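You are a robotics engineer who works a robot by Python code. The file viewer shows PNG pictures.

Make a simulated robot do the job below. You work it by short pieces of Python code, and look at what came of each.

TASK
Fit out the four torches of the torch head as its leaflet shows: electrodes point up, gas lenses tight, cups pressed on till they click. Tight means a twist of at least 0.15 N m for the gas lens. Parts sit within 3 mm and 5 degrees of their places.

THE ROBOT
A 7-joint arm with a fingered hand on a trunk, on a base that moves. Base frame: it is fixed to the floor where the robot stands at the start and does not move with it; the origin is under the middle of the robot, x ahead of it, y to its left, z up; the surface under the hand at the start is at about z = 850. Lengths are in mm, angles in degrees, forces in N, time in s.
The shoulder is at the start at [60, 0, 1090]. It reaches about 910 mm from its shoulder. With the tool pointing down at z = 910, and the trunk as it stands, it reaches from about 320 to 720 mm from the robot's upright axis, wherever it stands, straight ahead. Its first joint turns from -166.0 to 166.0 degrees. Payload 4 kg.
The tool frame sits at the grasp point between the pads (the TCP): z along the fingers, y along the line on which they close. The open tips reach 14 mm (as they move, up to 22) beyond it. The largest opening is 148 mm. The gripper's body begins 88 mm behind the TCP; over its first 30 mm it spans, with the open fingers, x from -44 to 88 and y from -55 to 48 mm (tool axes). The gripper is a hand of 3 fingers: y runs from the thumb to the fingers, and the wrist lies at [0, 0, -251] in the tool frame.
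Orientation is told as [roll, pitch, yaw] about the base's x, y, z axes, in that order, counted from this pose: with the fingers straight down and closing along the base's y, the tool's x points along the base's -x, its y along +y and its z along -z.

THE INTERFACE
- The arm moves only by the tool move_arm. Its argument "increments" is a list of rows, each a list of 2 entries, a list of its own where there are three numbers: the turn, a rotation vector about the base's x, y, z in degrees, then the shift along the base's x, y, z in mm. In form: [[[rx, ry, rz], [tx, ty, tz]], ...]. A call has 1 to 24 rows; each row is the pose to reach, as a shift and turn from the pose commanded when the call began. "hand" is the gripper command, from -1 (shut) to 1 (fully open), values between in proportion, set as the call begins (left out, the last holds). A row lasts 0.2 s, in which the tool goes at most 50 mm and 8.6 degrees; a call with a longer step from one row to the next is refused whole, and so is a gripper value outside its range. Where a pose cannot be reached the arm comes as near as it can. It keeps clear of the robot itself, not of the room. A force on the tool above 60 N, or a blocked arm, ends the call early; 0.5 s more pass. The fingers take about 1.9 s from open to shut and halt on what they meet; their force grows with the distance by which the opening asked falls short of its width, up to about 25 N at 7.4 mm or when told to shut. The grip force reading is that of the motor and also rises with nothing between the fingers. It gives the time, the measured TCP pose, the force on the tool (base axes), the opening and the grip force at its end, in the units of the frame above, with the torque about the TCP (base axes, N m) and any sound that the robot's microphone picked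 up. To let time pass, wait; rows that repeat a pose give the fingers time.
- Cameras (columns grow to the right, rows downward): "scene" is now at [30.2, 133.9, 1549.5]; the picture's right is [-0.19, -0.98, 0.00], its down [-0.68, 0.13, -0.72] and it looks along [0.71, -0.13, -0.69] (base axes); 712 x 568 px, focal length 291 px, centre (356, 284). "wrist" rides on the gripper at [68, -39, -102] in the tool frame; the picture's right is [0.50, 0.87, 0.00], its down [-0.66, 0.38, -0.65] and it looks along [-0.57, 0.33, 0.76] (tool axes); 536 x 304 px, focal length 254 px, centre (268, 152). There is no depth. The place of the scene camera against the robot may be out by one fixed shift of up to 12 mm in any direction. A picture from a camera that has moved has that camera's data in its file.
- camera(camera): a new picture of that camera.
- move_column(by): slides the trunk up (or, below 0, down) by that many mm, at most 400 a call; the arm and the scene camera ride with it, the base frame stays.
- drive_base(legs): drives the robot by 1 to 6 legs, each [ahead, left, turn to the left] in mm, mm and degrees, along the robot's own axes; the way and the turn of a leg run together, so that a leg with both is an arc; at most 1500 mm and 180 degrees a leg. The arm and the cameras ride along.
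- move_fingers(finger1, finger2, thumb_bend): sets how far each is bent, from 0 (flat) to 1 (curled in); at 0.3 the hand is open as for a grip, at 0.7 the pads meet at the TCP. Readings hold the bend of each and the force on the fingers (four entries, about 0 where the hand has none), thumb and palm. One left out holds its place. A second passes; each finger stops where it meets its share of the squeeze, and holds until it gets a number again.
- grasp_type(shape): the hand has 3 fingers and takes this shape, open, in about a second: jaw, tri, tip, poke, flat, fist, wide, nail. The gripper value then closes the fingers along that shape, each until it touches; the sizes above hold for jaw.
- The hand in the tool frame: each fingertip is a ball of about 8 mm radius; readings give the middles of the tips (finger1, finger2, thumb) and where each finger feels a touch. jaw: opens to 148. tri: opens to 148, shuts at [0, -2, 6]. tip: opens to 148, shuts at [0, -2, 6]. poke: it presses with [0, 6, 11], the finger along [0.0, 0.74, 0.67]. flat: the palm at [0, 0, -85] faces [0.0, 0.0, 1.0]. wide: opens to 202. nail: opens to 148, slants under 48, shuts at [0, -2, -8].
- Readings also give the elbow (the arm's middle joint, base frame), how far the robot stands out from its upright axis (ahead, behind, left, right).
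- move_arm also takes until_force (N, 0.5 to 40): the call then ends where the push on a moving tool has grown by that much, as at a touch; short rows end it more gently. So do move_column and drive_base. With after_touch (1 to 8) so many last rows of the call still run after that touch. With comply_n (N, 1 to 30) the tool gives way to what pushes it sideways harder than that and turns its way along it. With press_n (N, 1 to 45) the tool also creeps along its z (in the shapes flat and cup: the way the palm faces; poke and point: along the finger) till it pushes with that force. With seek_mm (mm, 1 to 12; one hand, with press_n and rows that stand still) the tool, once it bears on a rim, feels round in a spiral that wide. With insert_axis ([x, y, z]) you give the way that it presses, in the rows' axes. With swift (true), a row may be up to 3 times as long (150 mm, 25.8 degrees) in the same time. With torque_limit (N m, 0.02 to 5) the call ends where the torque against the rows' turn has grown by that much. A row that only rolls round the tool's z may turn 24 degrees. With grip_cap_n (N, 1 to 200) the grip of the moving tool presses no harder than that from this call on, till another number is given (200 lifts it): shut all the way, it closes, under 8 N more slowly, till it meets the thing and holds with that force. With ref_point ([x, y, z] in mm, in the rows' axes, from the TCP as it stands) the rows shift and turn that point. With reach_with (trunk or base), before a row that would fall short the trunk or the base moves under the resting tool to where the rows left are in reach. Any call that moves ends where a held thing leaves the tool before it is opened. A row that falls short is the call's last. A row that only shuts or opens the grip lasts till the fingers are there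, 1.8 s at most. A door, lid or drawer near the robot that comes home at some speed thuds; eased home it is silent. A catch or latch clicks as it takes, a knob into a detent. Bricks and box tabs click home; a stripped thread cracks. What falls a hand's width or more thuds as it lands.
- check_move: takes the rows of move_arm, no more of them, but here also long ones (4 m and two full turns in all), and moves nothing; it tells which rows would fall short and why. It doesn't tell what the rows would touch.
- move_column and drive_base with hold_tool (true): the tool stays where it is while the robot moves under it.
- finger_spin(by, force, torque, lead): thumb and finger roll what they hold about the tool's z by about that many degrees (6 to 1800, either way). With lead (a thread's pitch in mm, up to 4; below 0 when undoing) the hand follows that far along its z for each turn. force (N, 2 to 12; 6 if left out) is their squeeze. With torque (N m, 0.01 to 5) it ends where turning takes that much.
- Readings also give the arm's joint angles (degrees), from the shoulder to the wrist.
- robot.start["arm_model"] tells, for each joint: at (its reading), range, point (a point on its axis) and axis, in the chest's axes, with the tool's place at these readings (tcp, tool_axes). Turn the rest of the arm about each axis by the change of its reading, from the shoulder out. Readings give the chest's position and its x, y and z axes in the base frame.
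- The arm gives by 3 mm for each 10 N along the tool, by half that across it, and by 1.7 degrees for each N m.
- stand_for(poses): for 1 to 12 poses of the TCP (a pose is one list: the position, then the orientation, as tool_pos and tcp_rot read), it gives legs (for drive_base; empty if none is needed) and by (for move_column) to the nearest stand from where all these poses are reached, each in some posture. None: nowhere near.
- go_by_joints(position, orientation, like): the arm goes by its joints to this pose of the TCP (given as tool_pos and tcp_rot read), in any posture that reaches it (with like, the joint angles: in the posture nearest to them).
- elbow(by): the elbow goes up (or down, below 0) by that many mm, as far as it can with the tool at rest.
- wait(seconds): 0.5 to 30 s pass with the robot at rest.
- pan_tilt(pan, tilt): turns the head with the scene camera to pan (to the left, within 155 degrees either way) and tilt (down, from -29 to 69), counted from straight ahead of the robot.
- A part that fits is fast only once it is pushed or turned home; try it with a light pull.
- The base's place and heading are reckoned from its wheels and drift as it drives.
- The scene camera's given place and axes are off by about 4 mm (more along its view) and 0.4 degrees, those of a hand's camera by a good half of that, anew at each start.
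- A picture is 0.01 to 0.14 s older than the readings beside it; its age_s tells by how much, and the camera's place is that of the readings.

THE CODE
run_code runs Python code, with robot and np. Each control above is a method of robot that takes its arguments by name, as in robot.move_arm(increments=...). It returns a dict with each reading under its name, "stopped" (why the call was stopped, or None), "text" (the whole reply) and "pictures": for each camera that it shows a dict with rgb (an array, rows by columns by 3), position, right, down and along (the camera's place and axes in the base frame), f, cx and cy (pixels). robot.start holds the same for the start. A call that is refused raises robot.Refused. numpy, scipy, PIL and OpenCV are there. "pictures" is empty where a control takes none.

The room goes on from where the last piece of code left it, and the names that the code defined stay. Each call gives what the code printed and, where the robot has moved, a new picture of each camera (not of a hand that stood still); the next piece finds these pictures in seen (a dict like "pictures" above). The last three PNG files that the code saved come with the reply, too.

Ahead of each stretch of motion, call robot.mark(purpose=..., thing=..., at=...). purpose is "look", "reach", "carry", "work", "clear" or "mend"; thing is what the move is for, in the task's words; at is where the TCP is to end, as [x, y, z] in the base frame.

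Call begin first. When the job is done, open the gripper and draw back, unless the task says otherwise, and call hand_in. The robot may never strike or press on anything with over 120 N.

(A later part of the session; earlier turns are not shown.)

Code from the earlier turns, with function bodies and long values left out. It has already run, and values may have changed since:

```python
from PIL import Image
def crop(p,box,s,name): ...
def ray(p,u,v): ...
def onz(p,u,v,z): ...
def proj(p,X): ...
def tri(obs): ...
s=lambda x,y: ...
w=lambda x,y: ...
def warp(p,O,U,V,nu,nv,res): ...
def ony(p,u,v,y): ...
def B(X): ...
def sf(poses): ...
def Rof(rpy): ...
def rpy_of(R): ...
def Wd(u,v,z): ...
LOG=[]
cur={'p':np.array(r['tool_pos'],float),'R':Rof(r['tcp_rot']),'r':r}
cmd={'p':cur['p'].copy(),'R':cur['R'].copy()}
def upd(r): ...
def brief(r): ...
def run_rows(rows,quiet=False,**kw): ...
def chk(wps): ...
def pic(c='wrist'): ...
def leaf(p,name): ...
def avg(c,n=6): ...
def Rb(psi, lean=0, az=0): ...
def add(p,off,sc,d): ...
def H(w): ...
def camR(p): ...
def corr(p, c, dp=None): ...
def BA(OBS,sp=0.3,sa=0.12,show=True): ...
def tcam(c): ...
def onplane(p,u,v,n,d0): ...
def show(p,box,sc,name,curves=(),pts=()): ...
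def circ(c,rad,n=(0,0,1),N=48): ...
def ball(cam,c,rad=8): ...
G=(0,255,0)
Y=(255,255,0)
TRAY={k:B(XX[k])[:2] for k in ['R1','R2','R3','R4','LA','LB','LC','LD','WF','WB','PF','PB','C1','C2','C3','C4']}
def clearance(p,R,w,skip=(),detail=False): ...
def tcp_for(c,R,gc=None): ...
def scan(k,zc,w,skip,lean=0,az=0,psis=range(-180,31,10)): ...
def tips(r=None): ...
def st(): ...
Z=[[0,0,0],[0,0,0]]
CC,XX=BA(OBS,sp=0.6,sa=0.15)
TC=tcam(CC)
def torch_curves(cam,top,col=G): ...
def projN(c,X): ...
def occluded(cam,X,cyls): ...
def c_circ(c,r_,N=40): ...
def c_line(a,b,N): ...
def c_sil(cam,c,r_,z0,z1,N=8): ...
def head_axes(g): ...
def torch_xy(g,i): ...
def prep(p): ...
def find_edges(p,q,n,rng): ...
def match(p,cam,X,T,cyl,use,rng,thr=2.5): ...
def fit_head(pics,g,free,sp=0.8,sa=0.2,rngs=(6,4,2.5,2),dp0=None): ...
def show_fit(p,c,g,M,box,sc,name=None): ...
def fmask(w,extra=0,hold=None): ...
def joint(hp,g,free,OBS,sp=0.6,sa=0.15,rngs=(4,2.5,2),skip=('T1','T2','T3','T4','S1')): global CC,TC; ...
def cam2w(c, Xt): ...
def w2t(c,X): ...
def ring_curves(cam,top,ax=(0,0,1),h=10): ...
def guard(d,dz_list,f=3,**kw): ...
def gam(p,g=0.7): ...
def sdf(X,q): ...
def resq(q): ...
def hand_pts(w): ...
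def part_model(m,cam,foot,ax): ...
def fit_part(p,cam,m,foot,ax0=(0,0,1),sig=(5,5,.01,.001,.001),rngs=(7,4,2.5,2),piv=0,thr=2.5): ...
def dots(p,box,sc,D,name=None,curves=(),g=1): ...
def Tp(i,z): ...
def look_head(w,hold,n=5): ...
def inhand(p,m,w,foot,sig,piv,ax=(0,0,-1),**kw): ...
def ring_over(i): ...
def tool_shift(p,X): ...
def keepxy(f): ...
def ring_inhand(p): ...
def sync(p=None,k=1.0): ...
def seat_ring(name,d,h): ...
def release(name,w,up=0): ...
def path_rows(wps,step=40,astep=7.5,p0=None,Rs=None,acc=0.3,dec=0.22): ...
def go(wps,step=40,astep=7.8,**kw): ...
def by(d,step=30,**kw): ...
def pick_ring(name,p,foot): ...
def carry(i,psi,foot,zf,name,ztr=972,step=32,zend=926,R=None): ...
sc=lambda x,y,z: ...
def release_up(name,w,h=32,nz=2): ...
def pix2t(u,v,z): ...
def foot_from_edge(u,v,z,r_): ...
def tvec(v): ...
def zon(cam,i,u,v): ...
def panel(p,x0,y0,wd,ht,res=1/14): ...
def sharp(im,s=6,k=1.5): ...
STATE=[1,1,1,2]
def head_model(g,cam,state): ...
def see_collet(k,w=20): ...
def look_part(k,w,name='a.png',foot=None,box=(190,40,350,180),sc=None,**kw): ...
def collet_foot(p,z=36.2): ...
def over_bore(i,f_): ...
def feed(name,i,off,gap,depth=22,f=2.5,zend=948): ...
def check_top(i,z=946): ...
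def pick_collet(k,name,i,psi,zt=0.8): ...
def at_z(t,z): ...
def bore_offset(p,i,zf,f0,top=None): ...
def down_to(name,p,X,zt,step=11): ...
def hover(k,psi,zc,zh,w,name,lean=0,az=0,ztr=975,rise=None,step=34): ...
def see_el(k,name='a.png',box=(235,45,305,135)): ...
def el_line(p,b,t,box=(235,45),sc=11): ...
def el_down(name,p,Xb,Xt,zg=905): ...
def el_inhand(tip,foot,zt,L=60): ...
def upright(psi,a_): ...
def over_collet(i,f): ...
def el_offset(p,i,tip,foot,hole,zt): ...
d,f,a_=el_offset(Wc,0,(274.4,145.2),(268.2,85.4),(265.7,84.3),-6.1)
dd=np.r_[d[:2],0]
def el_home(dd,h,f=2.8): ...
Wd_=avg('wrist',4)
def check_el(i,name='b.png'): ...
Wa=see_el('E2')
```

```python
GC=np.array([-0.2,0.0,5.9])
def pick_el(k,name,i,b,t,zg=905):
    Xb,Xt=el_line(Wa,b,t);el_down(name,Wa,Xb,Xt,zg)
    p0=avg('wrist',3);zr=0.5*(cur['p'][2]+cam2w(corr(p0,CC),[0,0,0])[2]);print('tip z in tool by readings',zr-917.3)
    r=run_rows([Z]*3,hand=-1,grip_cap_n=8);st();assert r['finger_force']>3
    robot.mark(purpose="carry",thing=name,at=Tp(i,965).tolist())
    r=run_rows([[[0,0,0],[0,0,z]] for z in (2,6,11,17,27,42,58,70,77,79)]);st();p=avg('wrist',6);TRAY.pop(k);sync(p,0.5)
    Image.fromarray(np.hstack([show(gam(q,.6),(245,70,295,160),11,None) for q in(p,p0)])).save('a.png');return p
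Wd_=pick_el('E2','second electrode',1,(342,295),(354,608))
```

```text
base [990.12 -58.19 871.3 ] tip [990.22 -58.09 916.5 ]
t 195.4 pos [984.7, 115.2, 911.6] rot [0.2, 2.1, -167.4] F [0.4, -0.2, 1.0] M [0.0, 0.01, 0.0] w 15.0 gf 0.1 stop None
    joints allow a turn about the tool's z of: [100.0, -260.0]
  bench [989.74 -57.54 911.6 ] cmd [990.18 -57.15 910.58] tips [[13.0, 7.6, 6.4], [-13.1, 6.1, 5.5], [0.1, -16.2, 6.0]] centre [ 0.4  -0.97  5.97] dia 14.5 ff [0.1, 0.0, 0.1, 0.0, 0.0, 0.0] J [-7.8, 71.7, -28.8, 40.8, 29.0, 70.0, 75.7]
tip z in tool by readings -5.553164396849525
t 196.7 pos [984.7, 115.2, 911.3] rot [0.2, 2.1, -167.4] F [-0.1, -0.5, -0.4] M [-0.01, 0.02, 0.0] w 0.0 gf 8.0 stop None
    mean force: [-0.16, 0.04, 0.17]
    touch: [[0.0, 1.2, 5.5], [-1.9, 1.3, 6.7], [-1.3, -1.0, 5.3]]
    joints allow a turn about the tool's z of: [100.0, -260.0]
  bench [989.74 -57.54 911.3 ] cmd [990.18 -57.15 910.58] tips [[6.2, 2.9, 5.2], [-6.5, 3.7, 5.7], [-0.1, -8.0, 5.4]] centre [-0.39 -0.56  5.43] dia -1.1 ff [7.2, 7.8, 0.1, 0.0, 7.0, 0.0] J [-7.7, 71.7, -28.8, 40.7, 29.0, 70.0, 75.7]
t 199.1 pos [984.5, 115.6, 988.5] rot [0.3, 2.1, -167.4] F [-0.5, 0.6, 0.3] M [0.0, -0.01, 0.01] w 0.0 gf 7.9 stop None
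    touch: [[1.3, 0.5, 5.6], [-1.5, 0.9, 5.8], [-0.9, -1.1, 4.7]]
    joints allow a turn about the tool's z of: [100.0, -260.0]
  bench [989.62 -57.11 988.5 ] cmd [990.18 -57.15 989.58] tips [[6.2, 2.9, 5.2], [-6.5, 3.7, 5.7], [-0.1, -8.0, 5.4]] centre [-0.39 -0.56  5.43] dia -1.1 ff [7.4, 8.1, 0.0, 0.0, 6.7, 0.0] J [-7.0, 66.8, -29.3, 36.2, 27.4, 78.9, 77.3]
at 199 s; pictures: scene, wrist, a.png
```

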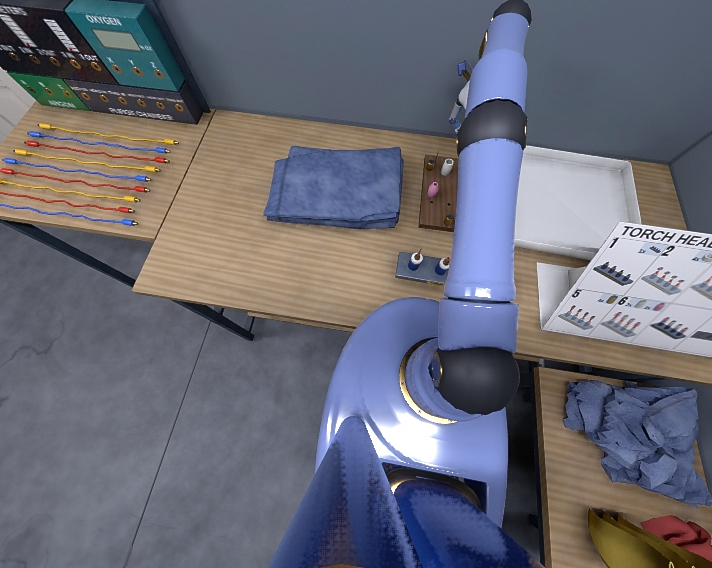

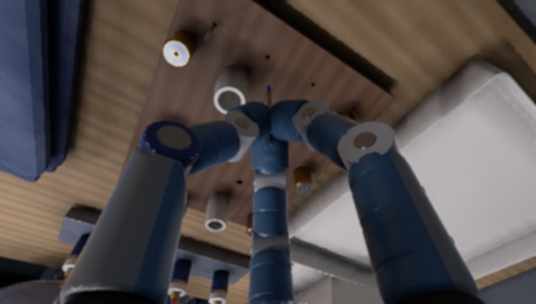

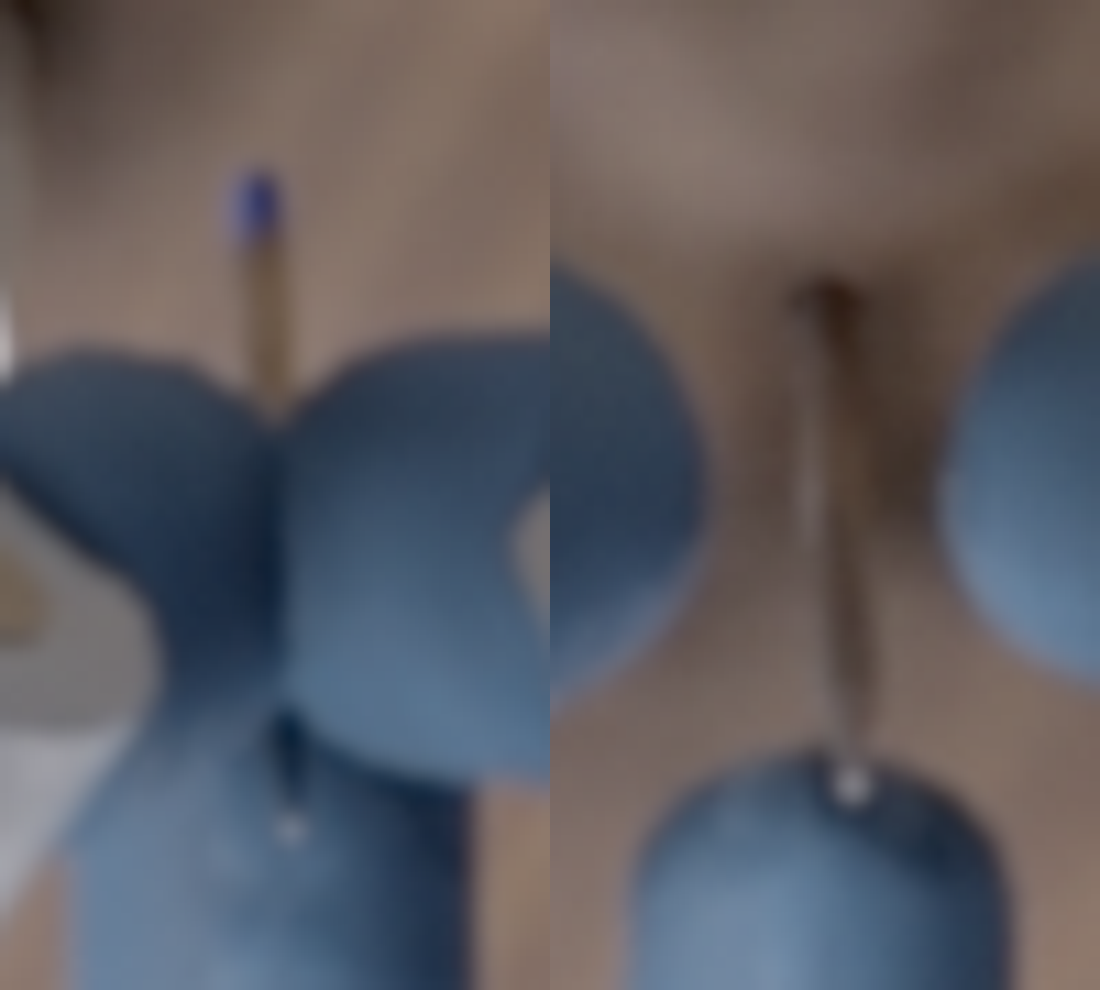

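```python
def grip_centre(n=3):
    import re
    o=[]
    for r in LOG[-n:]:
        m=re.search(r'touch: (\[\[.*\]\])',r['text'])
        if m and '-,' not in m.group(1) and ' -]' not in m.group(1): o.append(np.mean(eval(m.group(1)),0))
    return np.mean(o,0)
def solve_zt(tip,foot,g):
    e=np.array([.866,-.5,0]);zs=np.arange(-12,0,.1);er=[]
    for zt in zs:
        t,f,a_=el_inhand(tip,foot,zt);er.append(abs((t+(f-t)*(g[2]-zt)/60-g)@e))
    return zs[np.argmin(er)]
g=grip_centre(2);zt=solve_zt((271.5,145.5),(268.6,85.6),g);print(g,zt)
zt=0.5*(zt-5.8);t,f,a_=el_inhand((271.5,145.5),(268.6,85.6),zt);print(t,f,a_)
r=carry(1,-195,f,951,'second electrode',ztr=1022,zend=965,R=upright(-195,a_),step=30)
Wc=over_collet(1,f)
```

```text
[-0.72  0.3   5.6 ] -7.100000000000017
[-1.33  0.64 -6.45] [-1.28 -0.93 53.55] [-0.    0.03 -1.  ]
t 202.9 pos [624.9, 59.2, 1003.5] rot [1.7, 0.1, 174.9] F [-0.4, 0.3, -0.2] M [-0.01, 0.0, 0.05] w 0.0 gf 8.1 stop None
    touch: [[0.8, 0.8, 5.5], [-1.8, 0.8, 5.7], [-0.4, -1.2, 5.0]]
    joints allow a turn about the tool's z of: [140.0, -270.0]
  bench [ 625.69  -50.21 1003.5 ] cmd [ 624.39  -50.13 1004.55] tips [[6.2, 2.9, 5.2], [-6.5, 3.7, 5.7], [0.5, -6.1, 4.4]] centre [-0.31  0.72  5.1 ] dia -2.3 ff [7.3, 7.9, 0.0, 0.1, 6.3, 0.0] J [-46.4, 6.5, -49.2, 137.7, 5.1, 38.4, 98.3]
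head fit dp [-0.97  0.37  1.72  0.14 -0.32  0.17] n 278 tool [ 624.17  -50.91 1005.61]
collet top in tool [-1.81 -1.93 59.56] by readings [-2.49 -2.33 57.83]
at 203 s; pictures: scene, wrist, c.png, a.png, b.png
```

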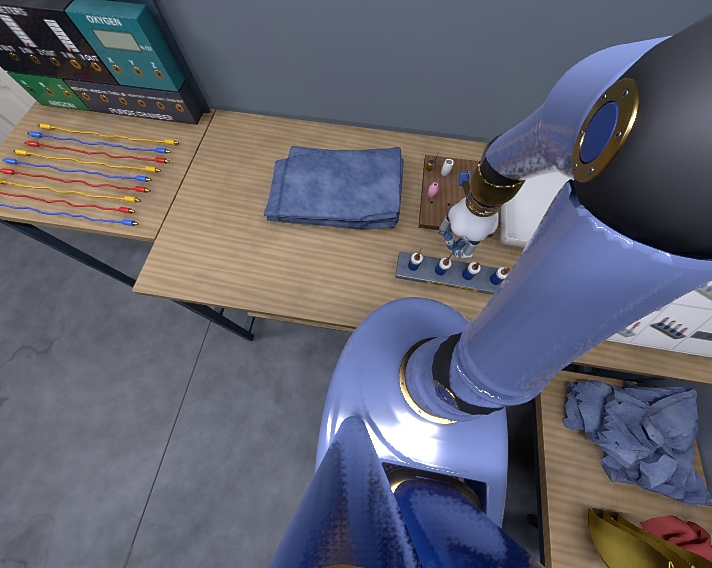

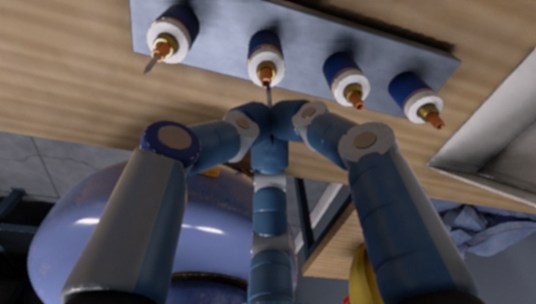

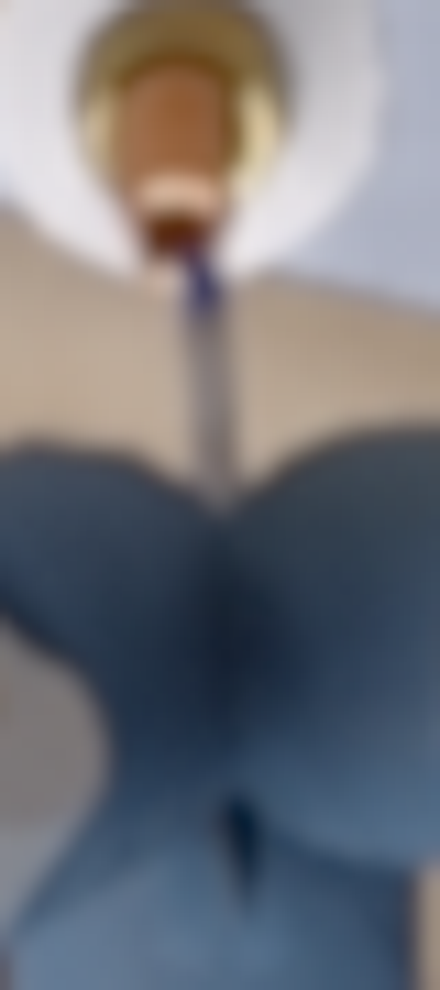

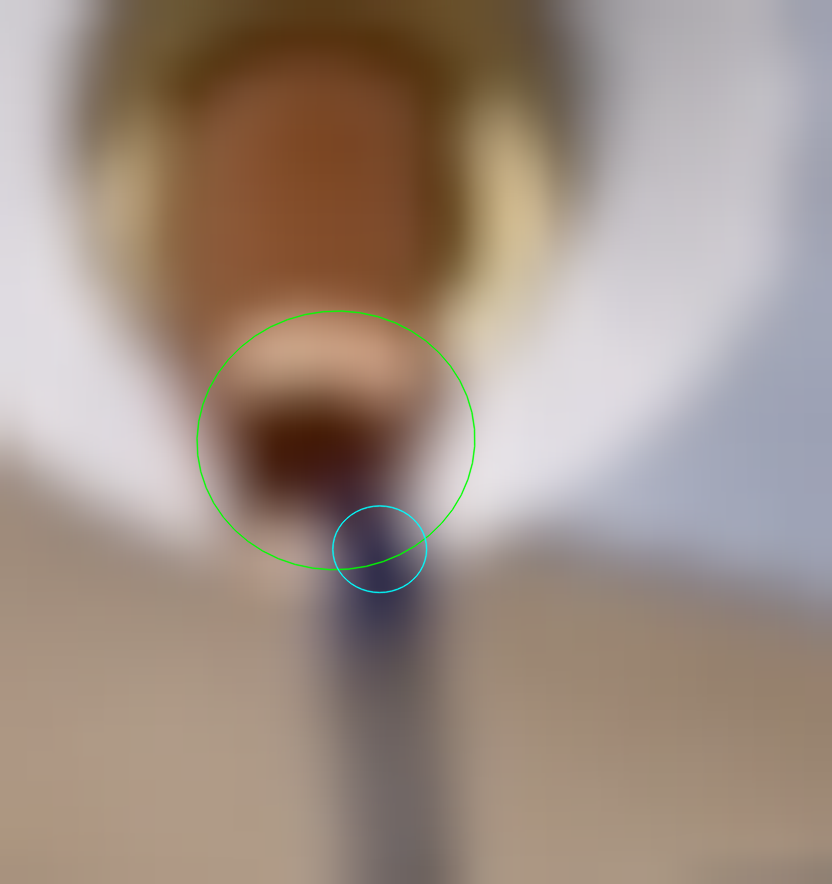

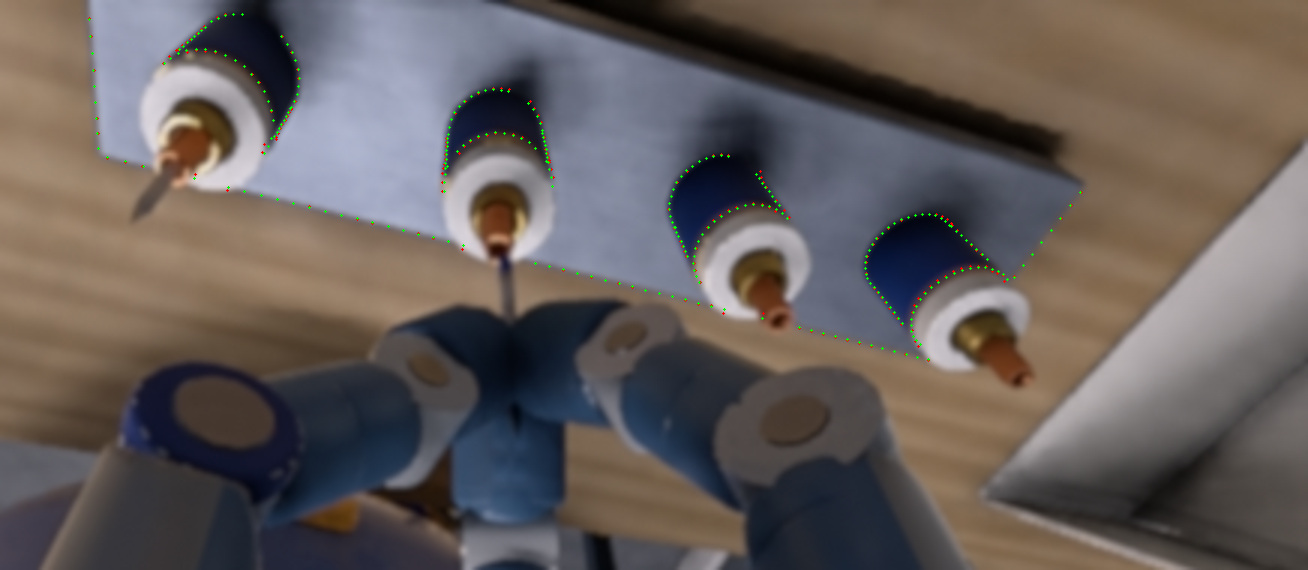

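```python
def el_enter(name,i,tip,foot,hole,zt):
    d,f,a_=el_offset(Wc,i,tip,foot,hole,zt);gap=-d[2];dd=np.r_[d[:2],0]
    c=Wc['cam'];gp=cam2w(c,f+a_*48.5)+dd;d2=0.5*(onz(c,*hole,946)+Tp(i,946))-gp;d2[2]=0
    robot.mark(purpose="carry",thing=name,at=Tp(i,965).tolist())
    r=guard(dd,[max(.5,gap-4)]+[gap+x for x in(-2.6,-1.6,-.8,0,.8,1.6,2.4,3.2,4.2) if gap+x>.6],2.4);st()
    p=avg('wrist',8)
    Image.fromarray(np.hstack([show(gam(p,.75),(254,72,286,108),25,None),show(gam(p,.6),(250,62,290,152),10,None)])).save('a.png');print('then',B(d2));return d2
d2=el_enter('second electrode',1,(272.5,145.5),(268.2,85.0),(265.9,83.5),zt)
```

```text
grip [-1.07  0.59  5.2 ] foot [623.59 -50.81 952.03] tilt [-0.72 -0.63] hole [622.48 -49.66 946.  ] axis [623.   -50.24 946.  ] offset [-1.12  1.16 -6.03]
t 205.3 pos [622.4, 59.4, 996.0] rot [1.7, 0.1, 174.9] F [0.6, 0.7, 0.1] M [0.0, 0.01, 0.03] w 0.0 gf 8.1 stop None
    touch: [[1.0, 1.4, 5.4], [-1.9, 0.7, 5.8], [-0.1, -0.8, 5.1]]
    joints allow a turn about the tool's z of: [130.0, -270.0]
  bench [623.26 -49.58 996.  ] cmd [623.28 -48.97 994.32] tips [[6.2, 2.9, 5.2], [-6.5, 3.7, 5.7], [0.5, -6.1, 4.4]] centre [-0.31  0.72  5.1 ] dia -2.3 ff [7.4, 8.1, 0.0, 0.0, 6.4, 0.1] J [-45.4, 8.2, -48.5, 138.5, 7.5, 36.5, 96.3]
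then [0.87 0.24 0.  ]
at 205 s; pictures: scene, wrist, a.png
```

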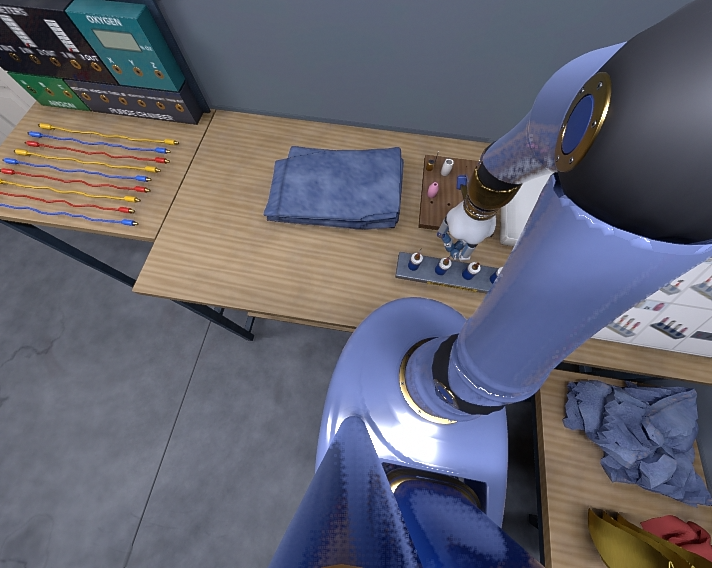

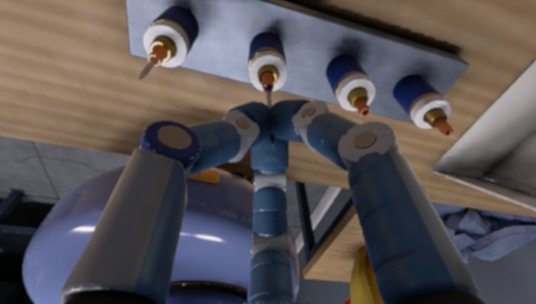

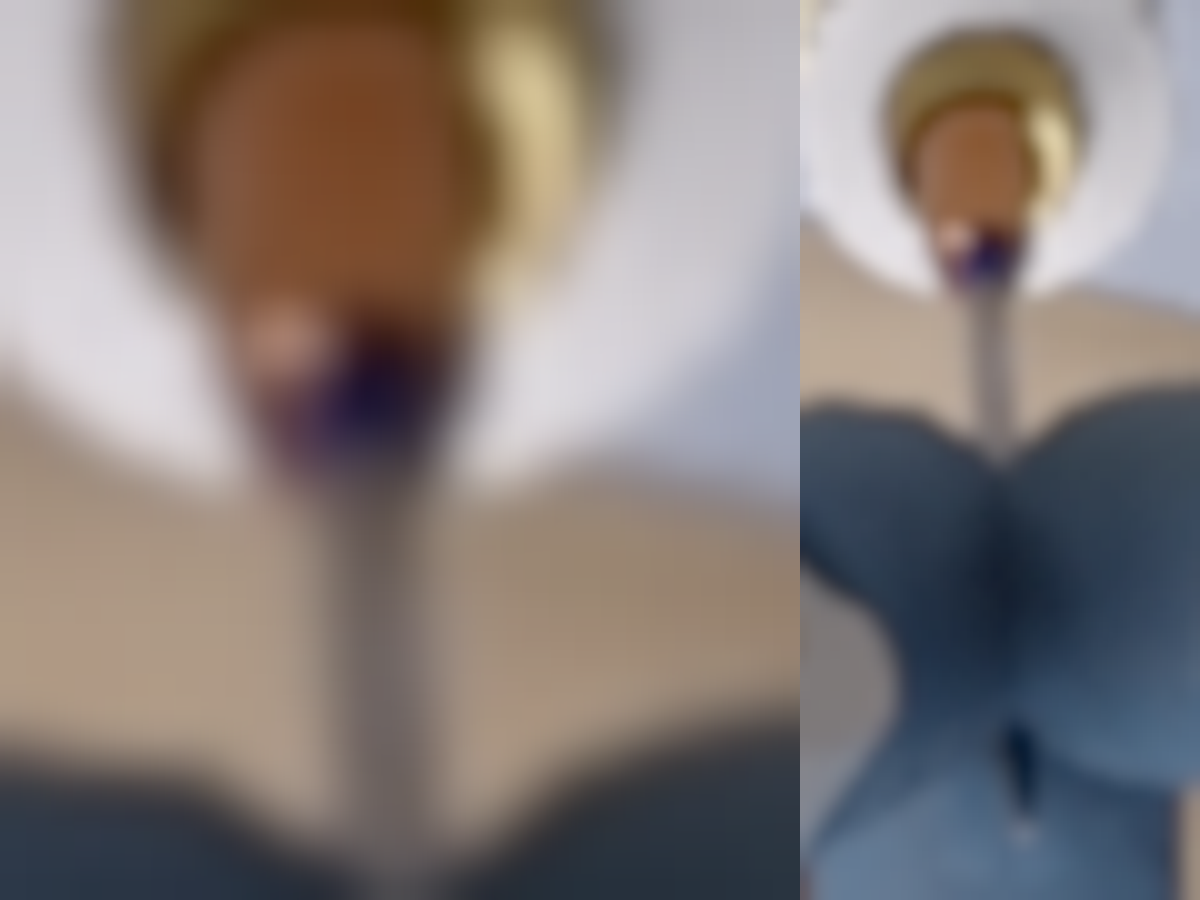

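```python
p=look_head(0,[((f[0],f[1],z),3) for z in range(0,58,2)],8)
d_,f_,a_=el_offset(p,1,(272.3,145.2),(268.6,84.8),(267.8,88.8),zt)
show(gam(p,.75),(254,72,286,108),25,'a.png',[(p['cam'],circ(Tp(1,946),3.65),G),(p['cam'],circ(Tp(1,946),1.8),G),(TC,circ(f_,1.2),(0,255,255))]);
```

```text
head fit dp [-0.53 -0.69  1.35  0.11 -0.3   0.13] n 276 tool [623.18 -49.97 996.41]
grip [-0.93  0.47  5.2 ] foot [622.73 -50.13 942.84] tilt [-0.68 -0.24] hole [622.44 -49.57 946.  ] axis [623.   -50.24 946.  ] offset [-0.3   0.56  3.16]
at 205 s; pictures: a.png
```

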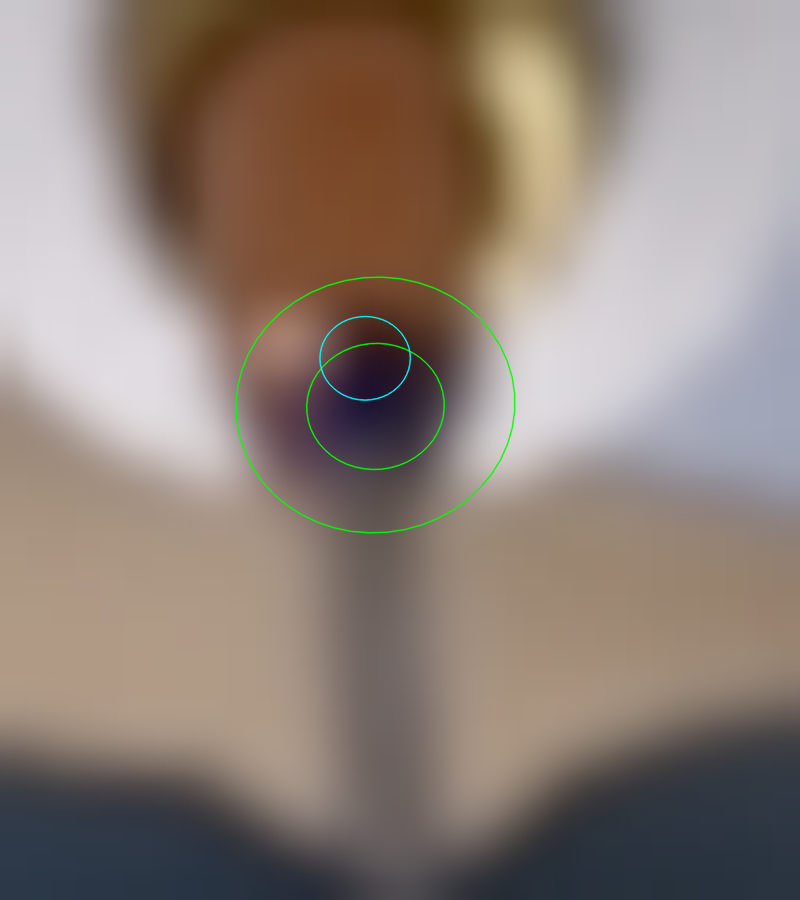

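```python
robot.mark(purpose="carry",thing="second electrode",at=Tp(1,965).tolist())
r=el_home(Wd(0.7,0.3,0),31.8)
assert cur['p'][2]<968
release_up('second electrode',15,h=38,nz=3);STATE[1]=3
We=check_el(1)
r=hover('E1',-192,905.5,952,15,'third electrode',lean=2,rise=0,ztr=1003)
Wa=see_el('E1')
```

```text
t 208.8 pos [622.6, 59.5, 962.8] rot [1.7, 0.2, 174.9] F [0.6, 0.2, 2.6] M [-0.04, 0.02, 0.02] w 0.0 gf 8.0 stop stopped in row 14: the force on the tool changed by as much as was asked; the commanded pose now lies on the row's line, as far along as the tool got
    touch: [[1.0, 1.8, 5.8], [-2.1, 2.0, 6.5], [0.0, -1.6, 6.4]]
    joints allow a turn about the tool's z of: [130.0, -340.0]
    stopped in row 14: the force on the tool changed by as much as was asked; the commanded pose now lies on the row's line, as far along as the tool got
  bench [623.47 -49.52 962.8 ] cmd [623.98 -48.67 962.8 ] tips [[6.2, 2.9, 5.2], [-6.5, 3.7, 5.7], [-0.1, -6.4, 6.5]] centre [-0.32  0.54  5.8 ] dia -2.1 ff [7.6, 8.2, 0.1, 0.1, 6.5, 0.0] J [-41.8, 15.1, -45.7, 140.0, 18.0, 30.7, 86.5]
head fit dp [-0.65  0.17  1.05  0.16 -0.34 -0.02] n 256 tool [ 623.69  -50.28 1001.92]
t 215.3 pos [975.7, 163.2, 950.5] rot [-0.2, 2.1, 177.8] F [-0.6, 0.5, -0.2] M [-0.03, 0.04, 0.01] w 14.2 gf 0.1 stop None
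    joints allow a turn about the tool's z of: [80.0, -280.0]
  bench [989.22  -8.71 950.5 ] cmd [989.79  -8.24 952.  ] tips [[13.1, 6.9, 6.6], [-12.8, 7.0, 5.7], [0.2, -14.7, 5.9]] centre [ 0.12 -0.    6.07] dia 13.4 ff [0.0, 0.0, 0.0, 0.0, 0.0, 0.0] J [-12.8, 69.3, -31.9, 39.3, 30.5, 74.6, 94.8]
at 215 s; pictures: scene, wrist, b.png, a.png
```

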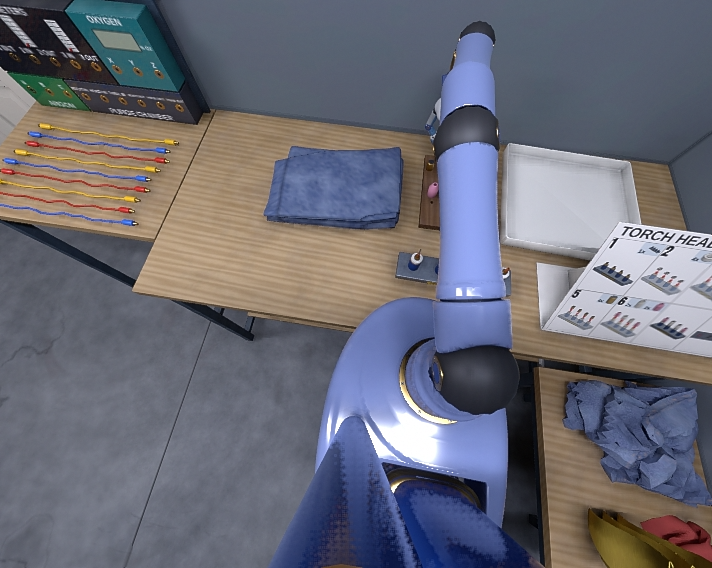

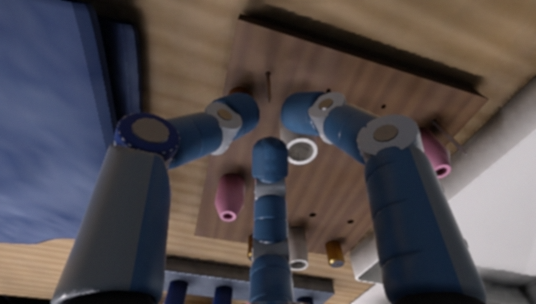

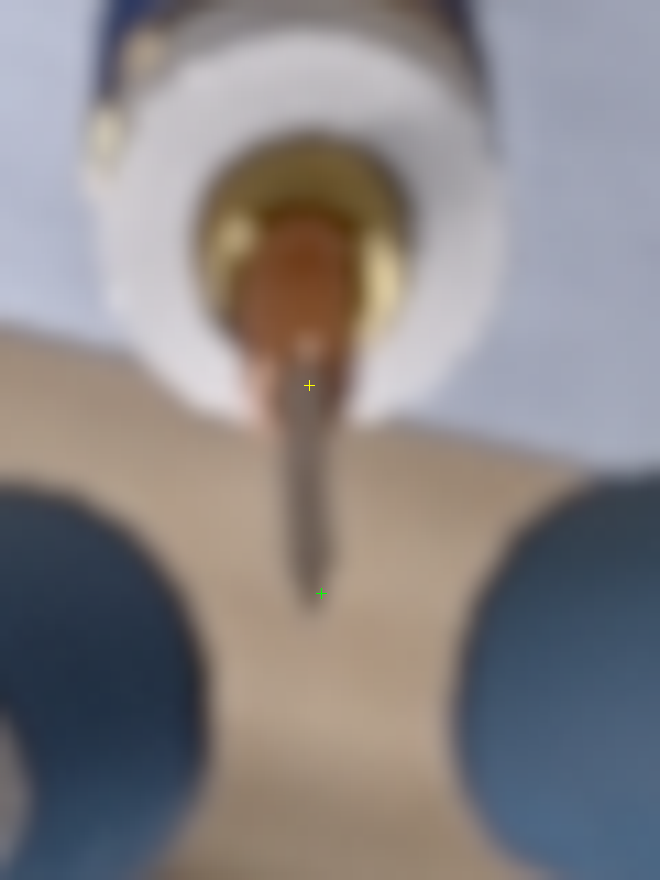

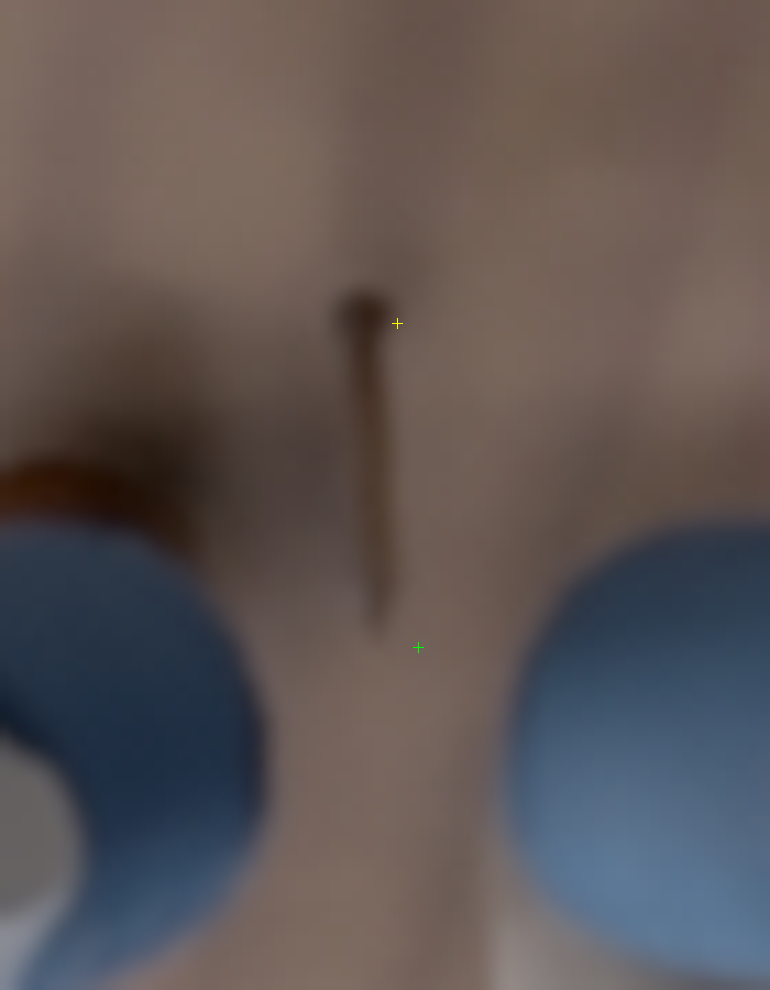

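```python
import inspect
st()
```

```text
  bench [989.22  -8.71 950.5 ] cmd [989.79  -8.24 952.  ] tips [[13.1, 6.9, 6.6], [-12.8, 7.0, 5.7], [0.2, -14.7, 5.9]] centre [ 0.12 -0.    6.07] dia 13.4 ff [0.0, 0.0, 0.0, 0.0, 0.0, 0.0] J [-12.8, 69.3, -31.9, 39.3, 30.5, 74.6, 94.8]
at 215 s; pictures: none, as the robot has not moved
```

```python
Wd_=pick_el('E1','third electrode',2,(363,315),(378,640),zg=905.5)
```

```text
base [989.64  -5.8  871.3 ] tip [989.3   -6.04 916.5 ]
t 217.1 pos [976.6, 163.6, 910.5] rot [-0.2, 2.3, 177.9] F [-0.5, 1.5, 0.4] M [-0.02, 0.0, -0.02] w 14.2 gf 0.0 stop None
    joints allow a turn about the tool's z of: [80.0, -280.0]
  bench [990.17  -8.47 910.5 ] cmd [989.26  -7.91 912.54] tips [[13.1, 6.9, 6.6], [-12.8, 7.0, 5.7], [0.2, -14.7, 5.9]] centre [ 0.12 -0.    6.07] dia 13.4 ff [0.1, 0.1, 0.1, 0.1, 0.0, 0.1] J [-13.0, 71.9, -31.0, 41.1, 30.9, 70.3, 94.3]
tip z in tool by readings -5.935600357706107
t 218.4 pos [976.6, 163.6, 910.6] rot [-0.2, 2.3, 177.9] F [1.1, 0.1, 0.9] M [-0.04, 0.01, 0.02] w 0.0 gf 7.9 stop None
    mean force: [0.16, 0.04, 0.08]
    touch: [[1.1, -0.5, 6.0], [-2.1, 1.0, 6.7], [0.0, -1.6, 5.9]]
    joints allow a turn about the tool's z of: [80.0, -280.0]
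  bench [990.17  -8.47 910.6 ] cmd [989.26  -7.91 912.54] tips [[6.0, 3.2, 5.7], [-6.5, 4.5, 6.0], [-0.7, -7.0, 5.8]] centre [-0.62  0.25  5.83] dia -1.5 ff [7.0, 7.3, 0.0, 0.1, 6.8, 0.0] J [-13.0, 71.9, -31.0, 41.1, 30.9, 70.3, 94.3]
t 220.7 pos [975.6, 162.8, 990.6] rot [-0.2, 2.3, 177.9] F [0.1, -0.1, -0.2] M [0.02, 0.02, -0.04] w 0.0 gf 8.0 stop None
    touch: [[0.7, 0.0, 6.4], [-2.0, 0.7, 6.2], [-0.1, -2.1, 5.6]]
    joints allow a turn about the tool's z of: [80.0, -280.0]
  bench [989.05  -9.08 990.6 ] cmd [989.26  -7.91 991.54] tips [[6.0, 3.2, 5.7], [-6.5, 4.5, 6.0], [-0.3, -6.8, 5.1]] centre [-0.61  0.38  5.6 ] dia -1.6 ff [6.9, 7.3, 0.0, 0.0, 6.8, 0.1] J [-12.0, 67.1, -31.6, 35.9, 29.1, 79.5, 96.0]
at 221 s; pictures: scene, wrist, a.png
```

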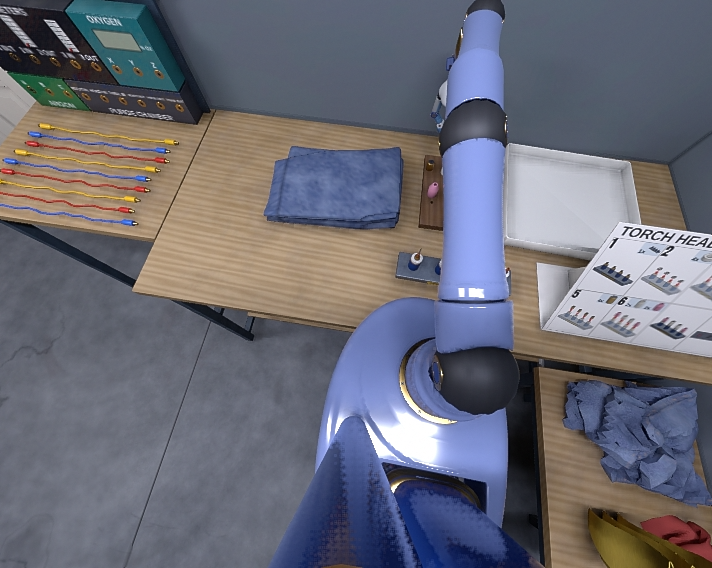

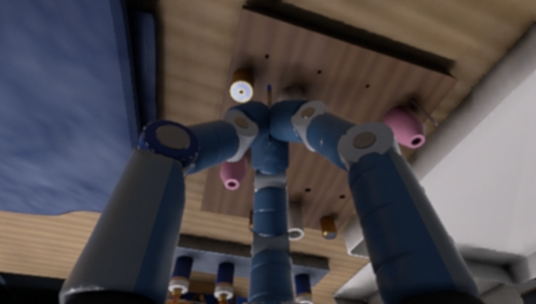

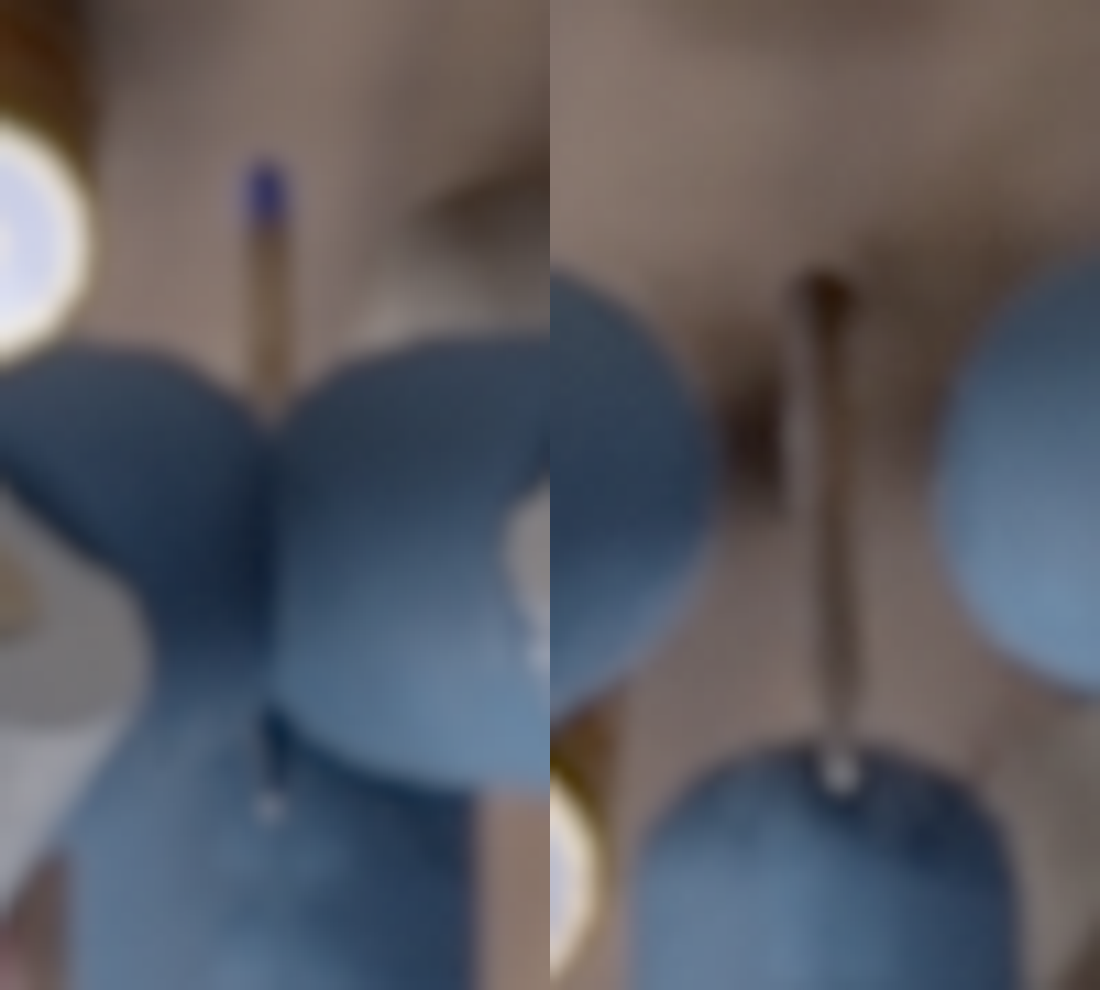

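```python
tip=(269.45,143.6);foot=(269.2,84.5)
g=grip_centre(2);zs_=solve_zt(tip,foot,g);print(g,zs_)
zt=0.5*(zs_-5.94);t,f,a_=el_inhand(tip,foot,zt);print(zt,t,f,a_)
assert abs(zs_+5.94)<3
carry(2,-195,f,951,'third electrode',ztr=1022,zend=965,R=upright(-195,a_),step=30)
Wc=over_collet(2,f)
```

```text
[-0.4  -0.42  6.13] -6.5000000000000195
-6.2200000000000095 [-0.96 -0.74 -6.22] [-0.49 -0.92 53.78] [-0.01  0.   -1.  ]
t 224.7 pos [632.4, -13.0, 1003.5] rot [0.1, -0.4, 175.0] F [-0.5, 0.0, 0.3] M [-0.02, 0.01, -0.02] w 0.0 gf 8.4 stop None
    touch: [[1.3, 0.5, 6.0], [-2.3, 1.2, 5.8], [-0.2, -1.6, 4.8]]
    joints allow a turn about the tool's z of: [150.0, -260.0]
  bench [ 620.53 -122.62 1003.5 ] cmd [ 622.89 -123.02 1004.78] tips [[6.0, 3.2, 5.7], [-6.9, 2.6, 5.0], [0.2, -6.2, 6.1]] centre [-0.34  0.63  5.6 ] dia -2.3 ff [6.8, 7.1, 0.0, 0.0, 6.9, 0.1] J [-30.7, 8.5, -49.6, 136.1, 10.1, 39.2, 78.5]
head fit dp [-0.41 -1.04  1.17  0.27 -0.2  -0.06] n 239 tool [ 621.25 -122.96 1005.28]
collet top in tool [ 0.93 -1.01 59.28] by readings [ 0.78 -0.23 58.11]
at 225 s; pictures: scene, wrist, c.png, a.png, b.png
```

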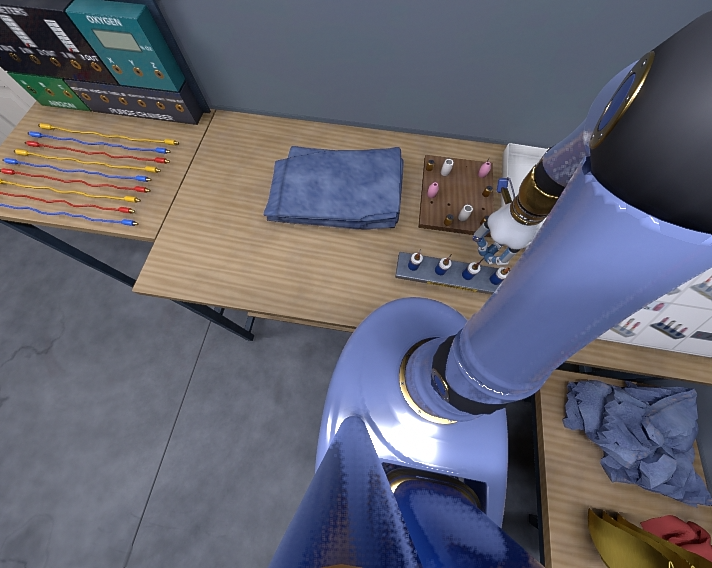

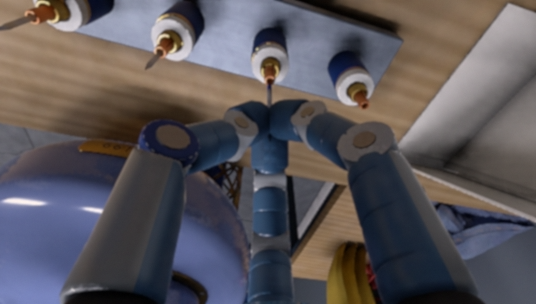

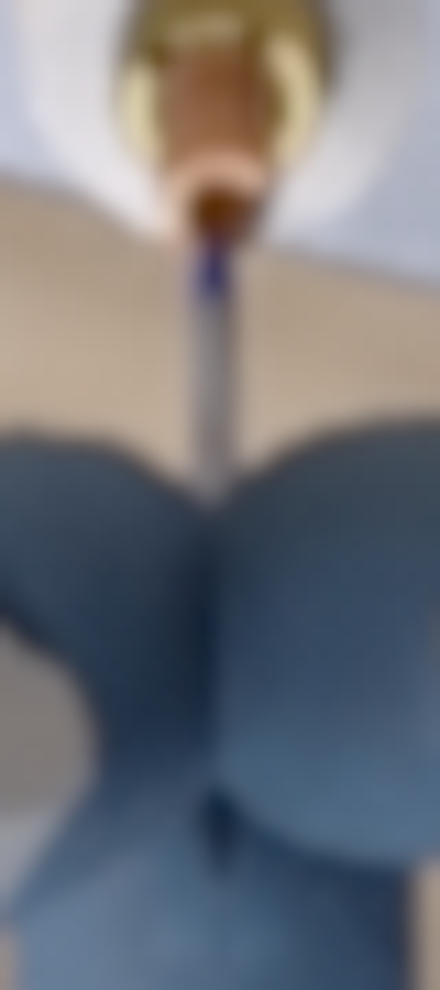

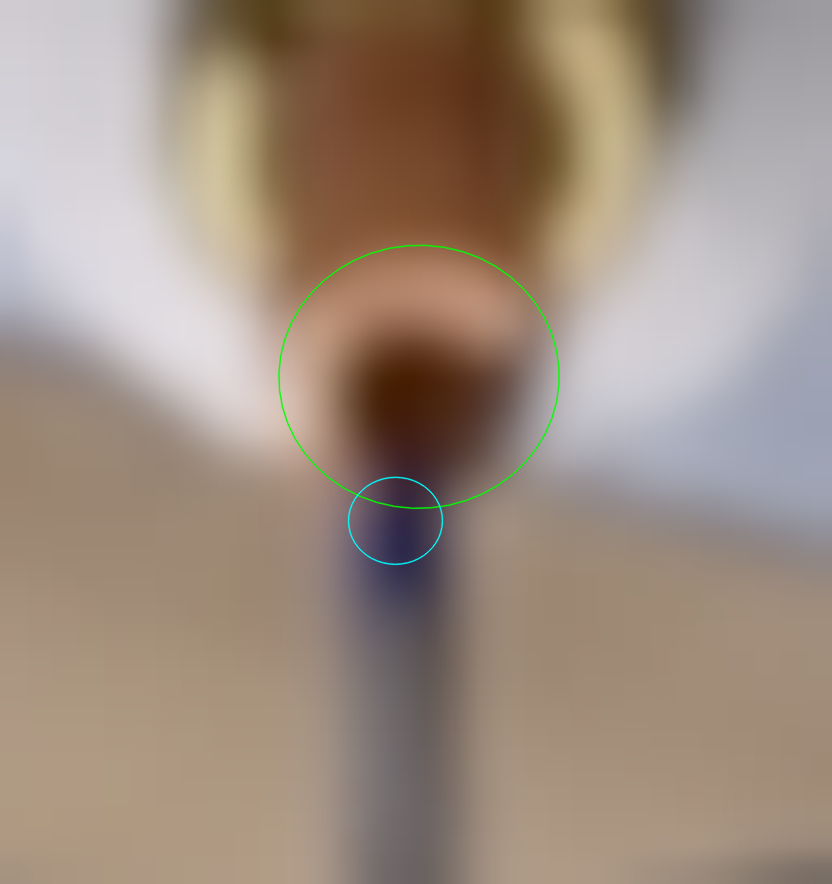

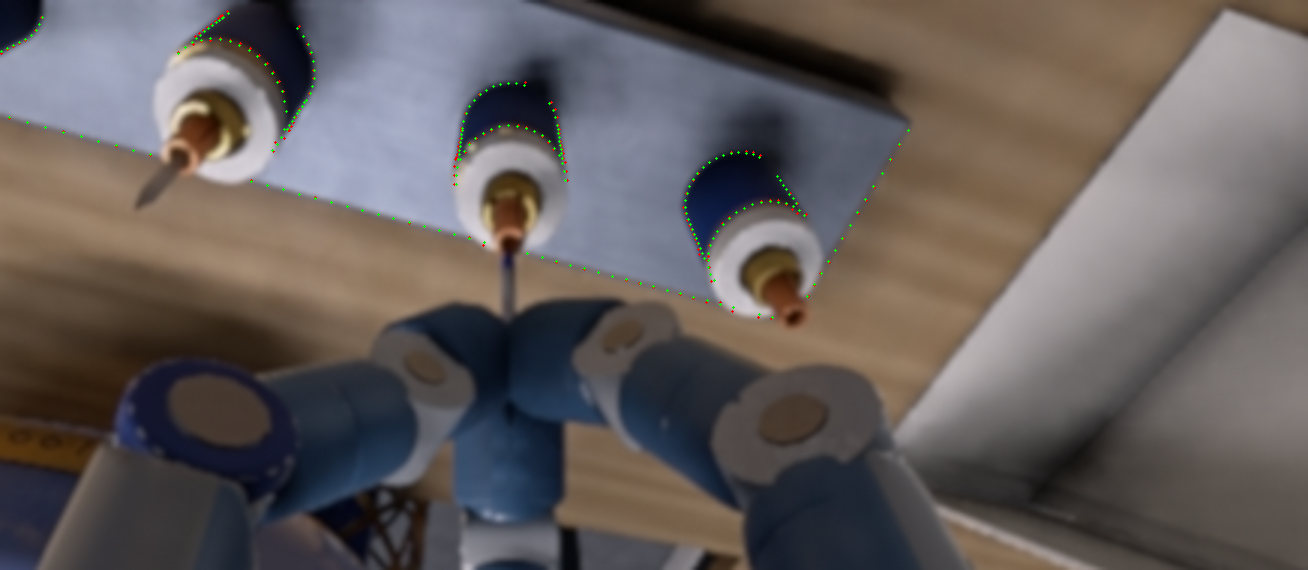

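```python
d2=el_enter('third electrode',2,(269.9,142.8),(269.3,83.4),(269.85,80.9),zt)
```

```text
grip [-0.3  -0.89  5.2 ] foot [ 621.6  -121.66  951.5 ] tilt [-0.49 -0.42] hole [ 621.93 -121.95  946.  ] axis [ 622.21 -122.06  946.  ] offset [ 0.33 -0.29 -5.5 ]
t 227.0 pos [635.2, -12.9, 994.9] rot [0.1, -0.4, 175.0] F [-0.4, -0.9, -0.4] M [0.02, 0.0, 0.01] w 0.3 gf 7.9 stop None
    touch: [[0.5, -0.6, 5.2], [-2.3, 0.7, 4.4], [0.4, -1.0, 5.5]]
    joints allow a turn about the tool's z of: [150.0, -260.0]
  bench [ 623.31 -123.01  994.9 ] cmd [ 623.22 -123.31  995.08] tips [[6.0, 3.2, 5.7], [-6.9, 2.6, 5.0], [0.2, -7.0, 4.9]] centre [-0.32  0.04  5.2 ] dia -1.9 ff [6.9, 7.3, 0.1, 0.0, 7.0, 0.0] J [-29.2, 10.6, -48.5, 136.2, 12.8, 37.8, 75.9]
then [0.56 0.3  0.  ]
at 227 s; pictures: scene, wrist, a.png
```

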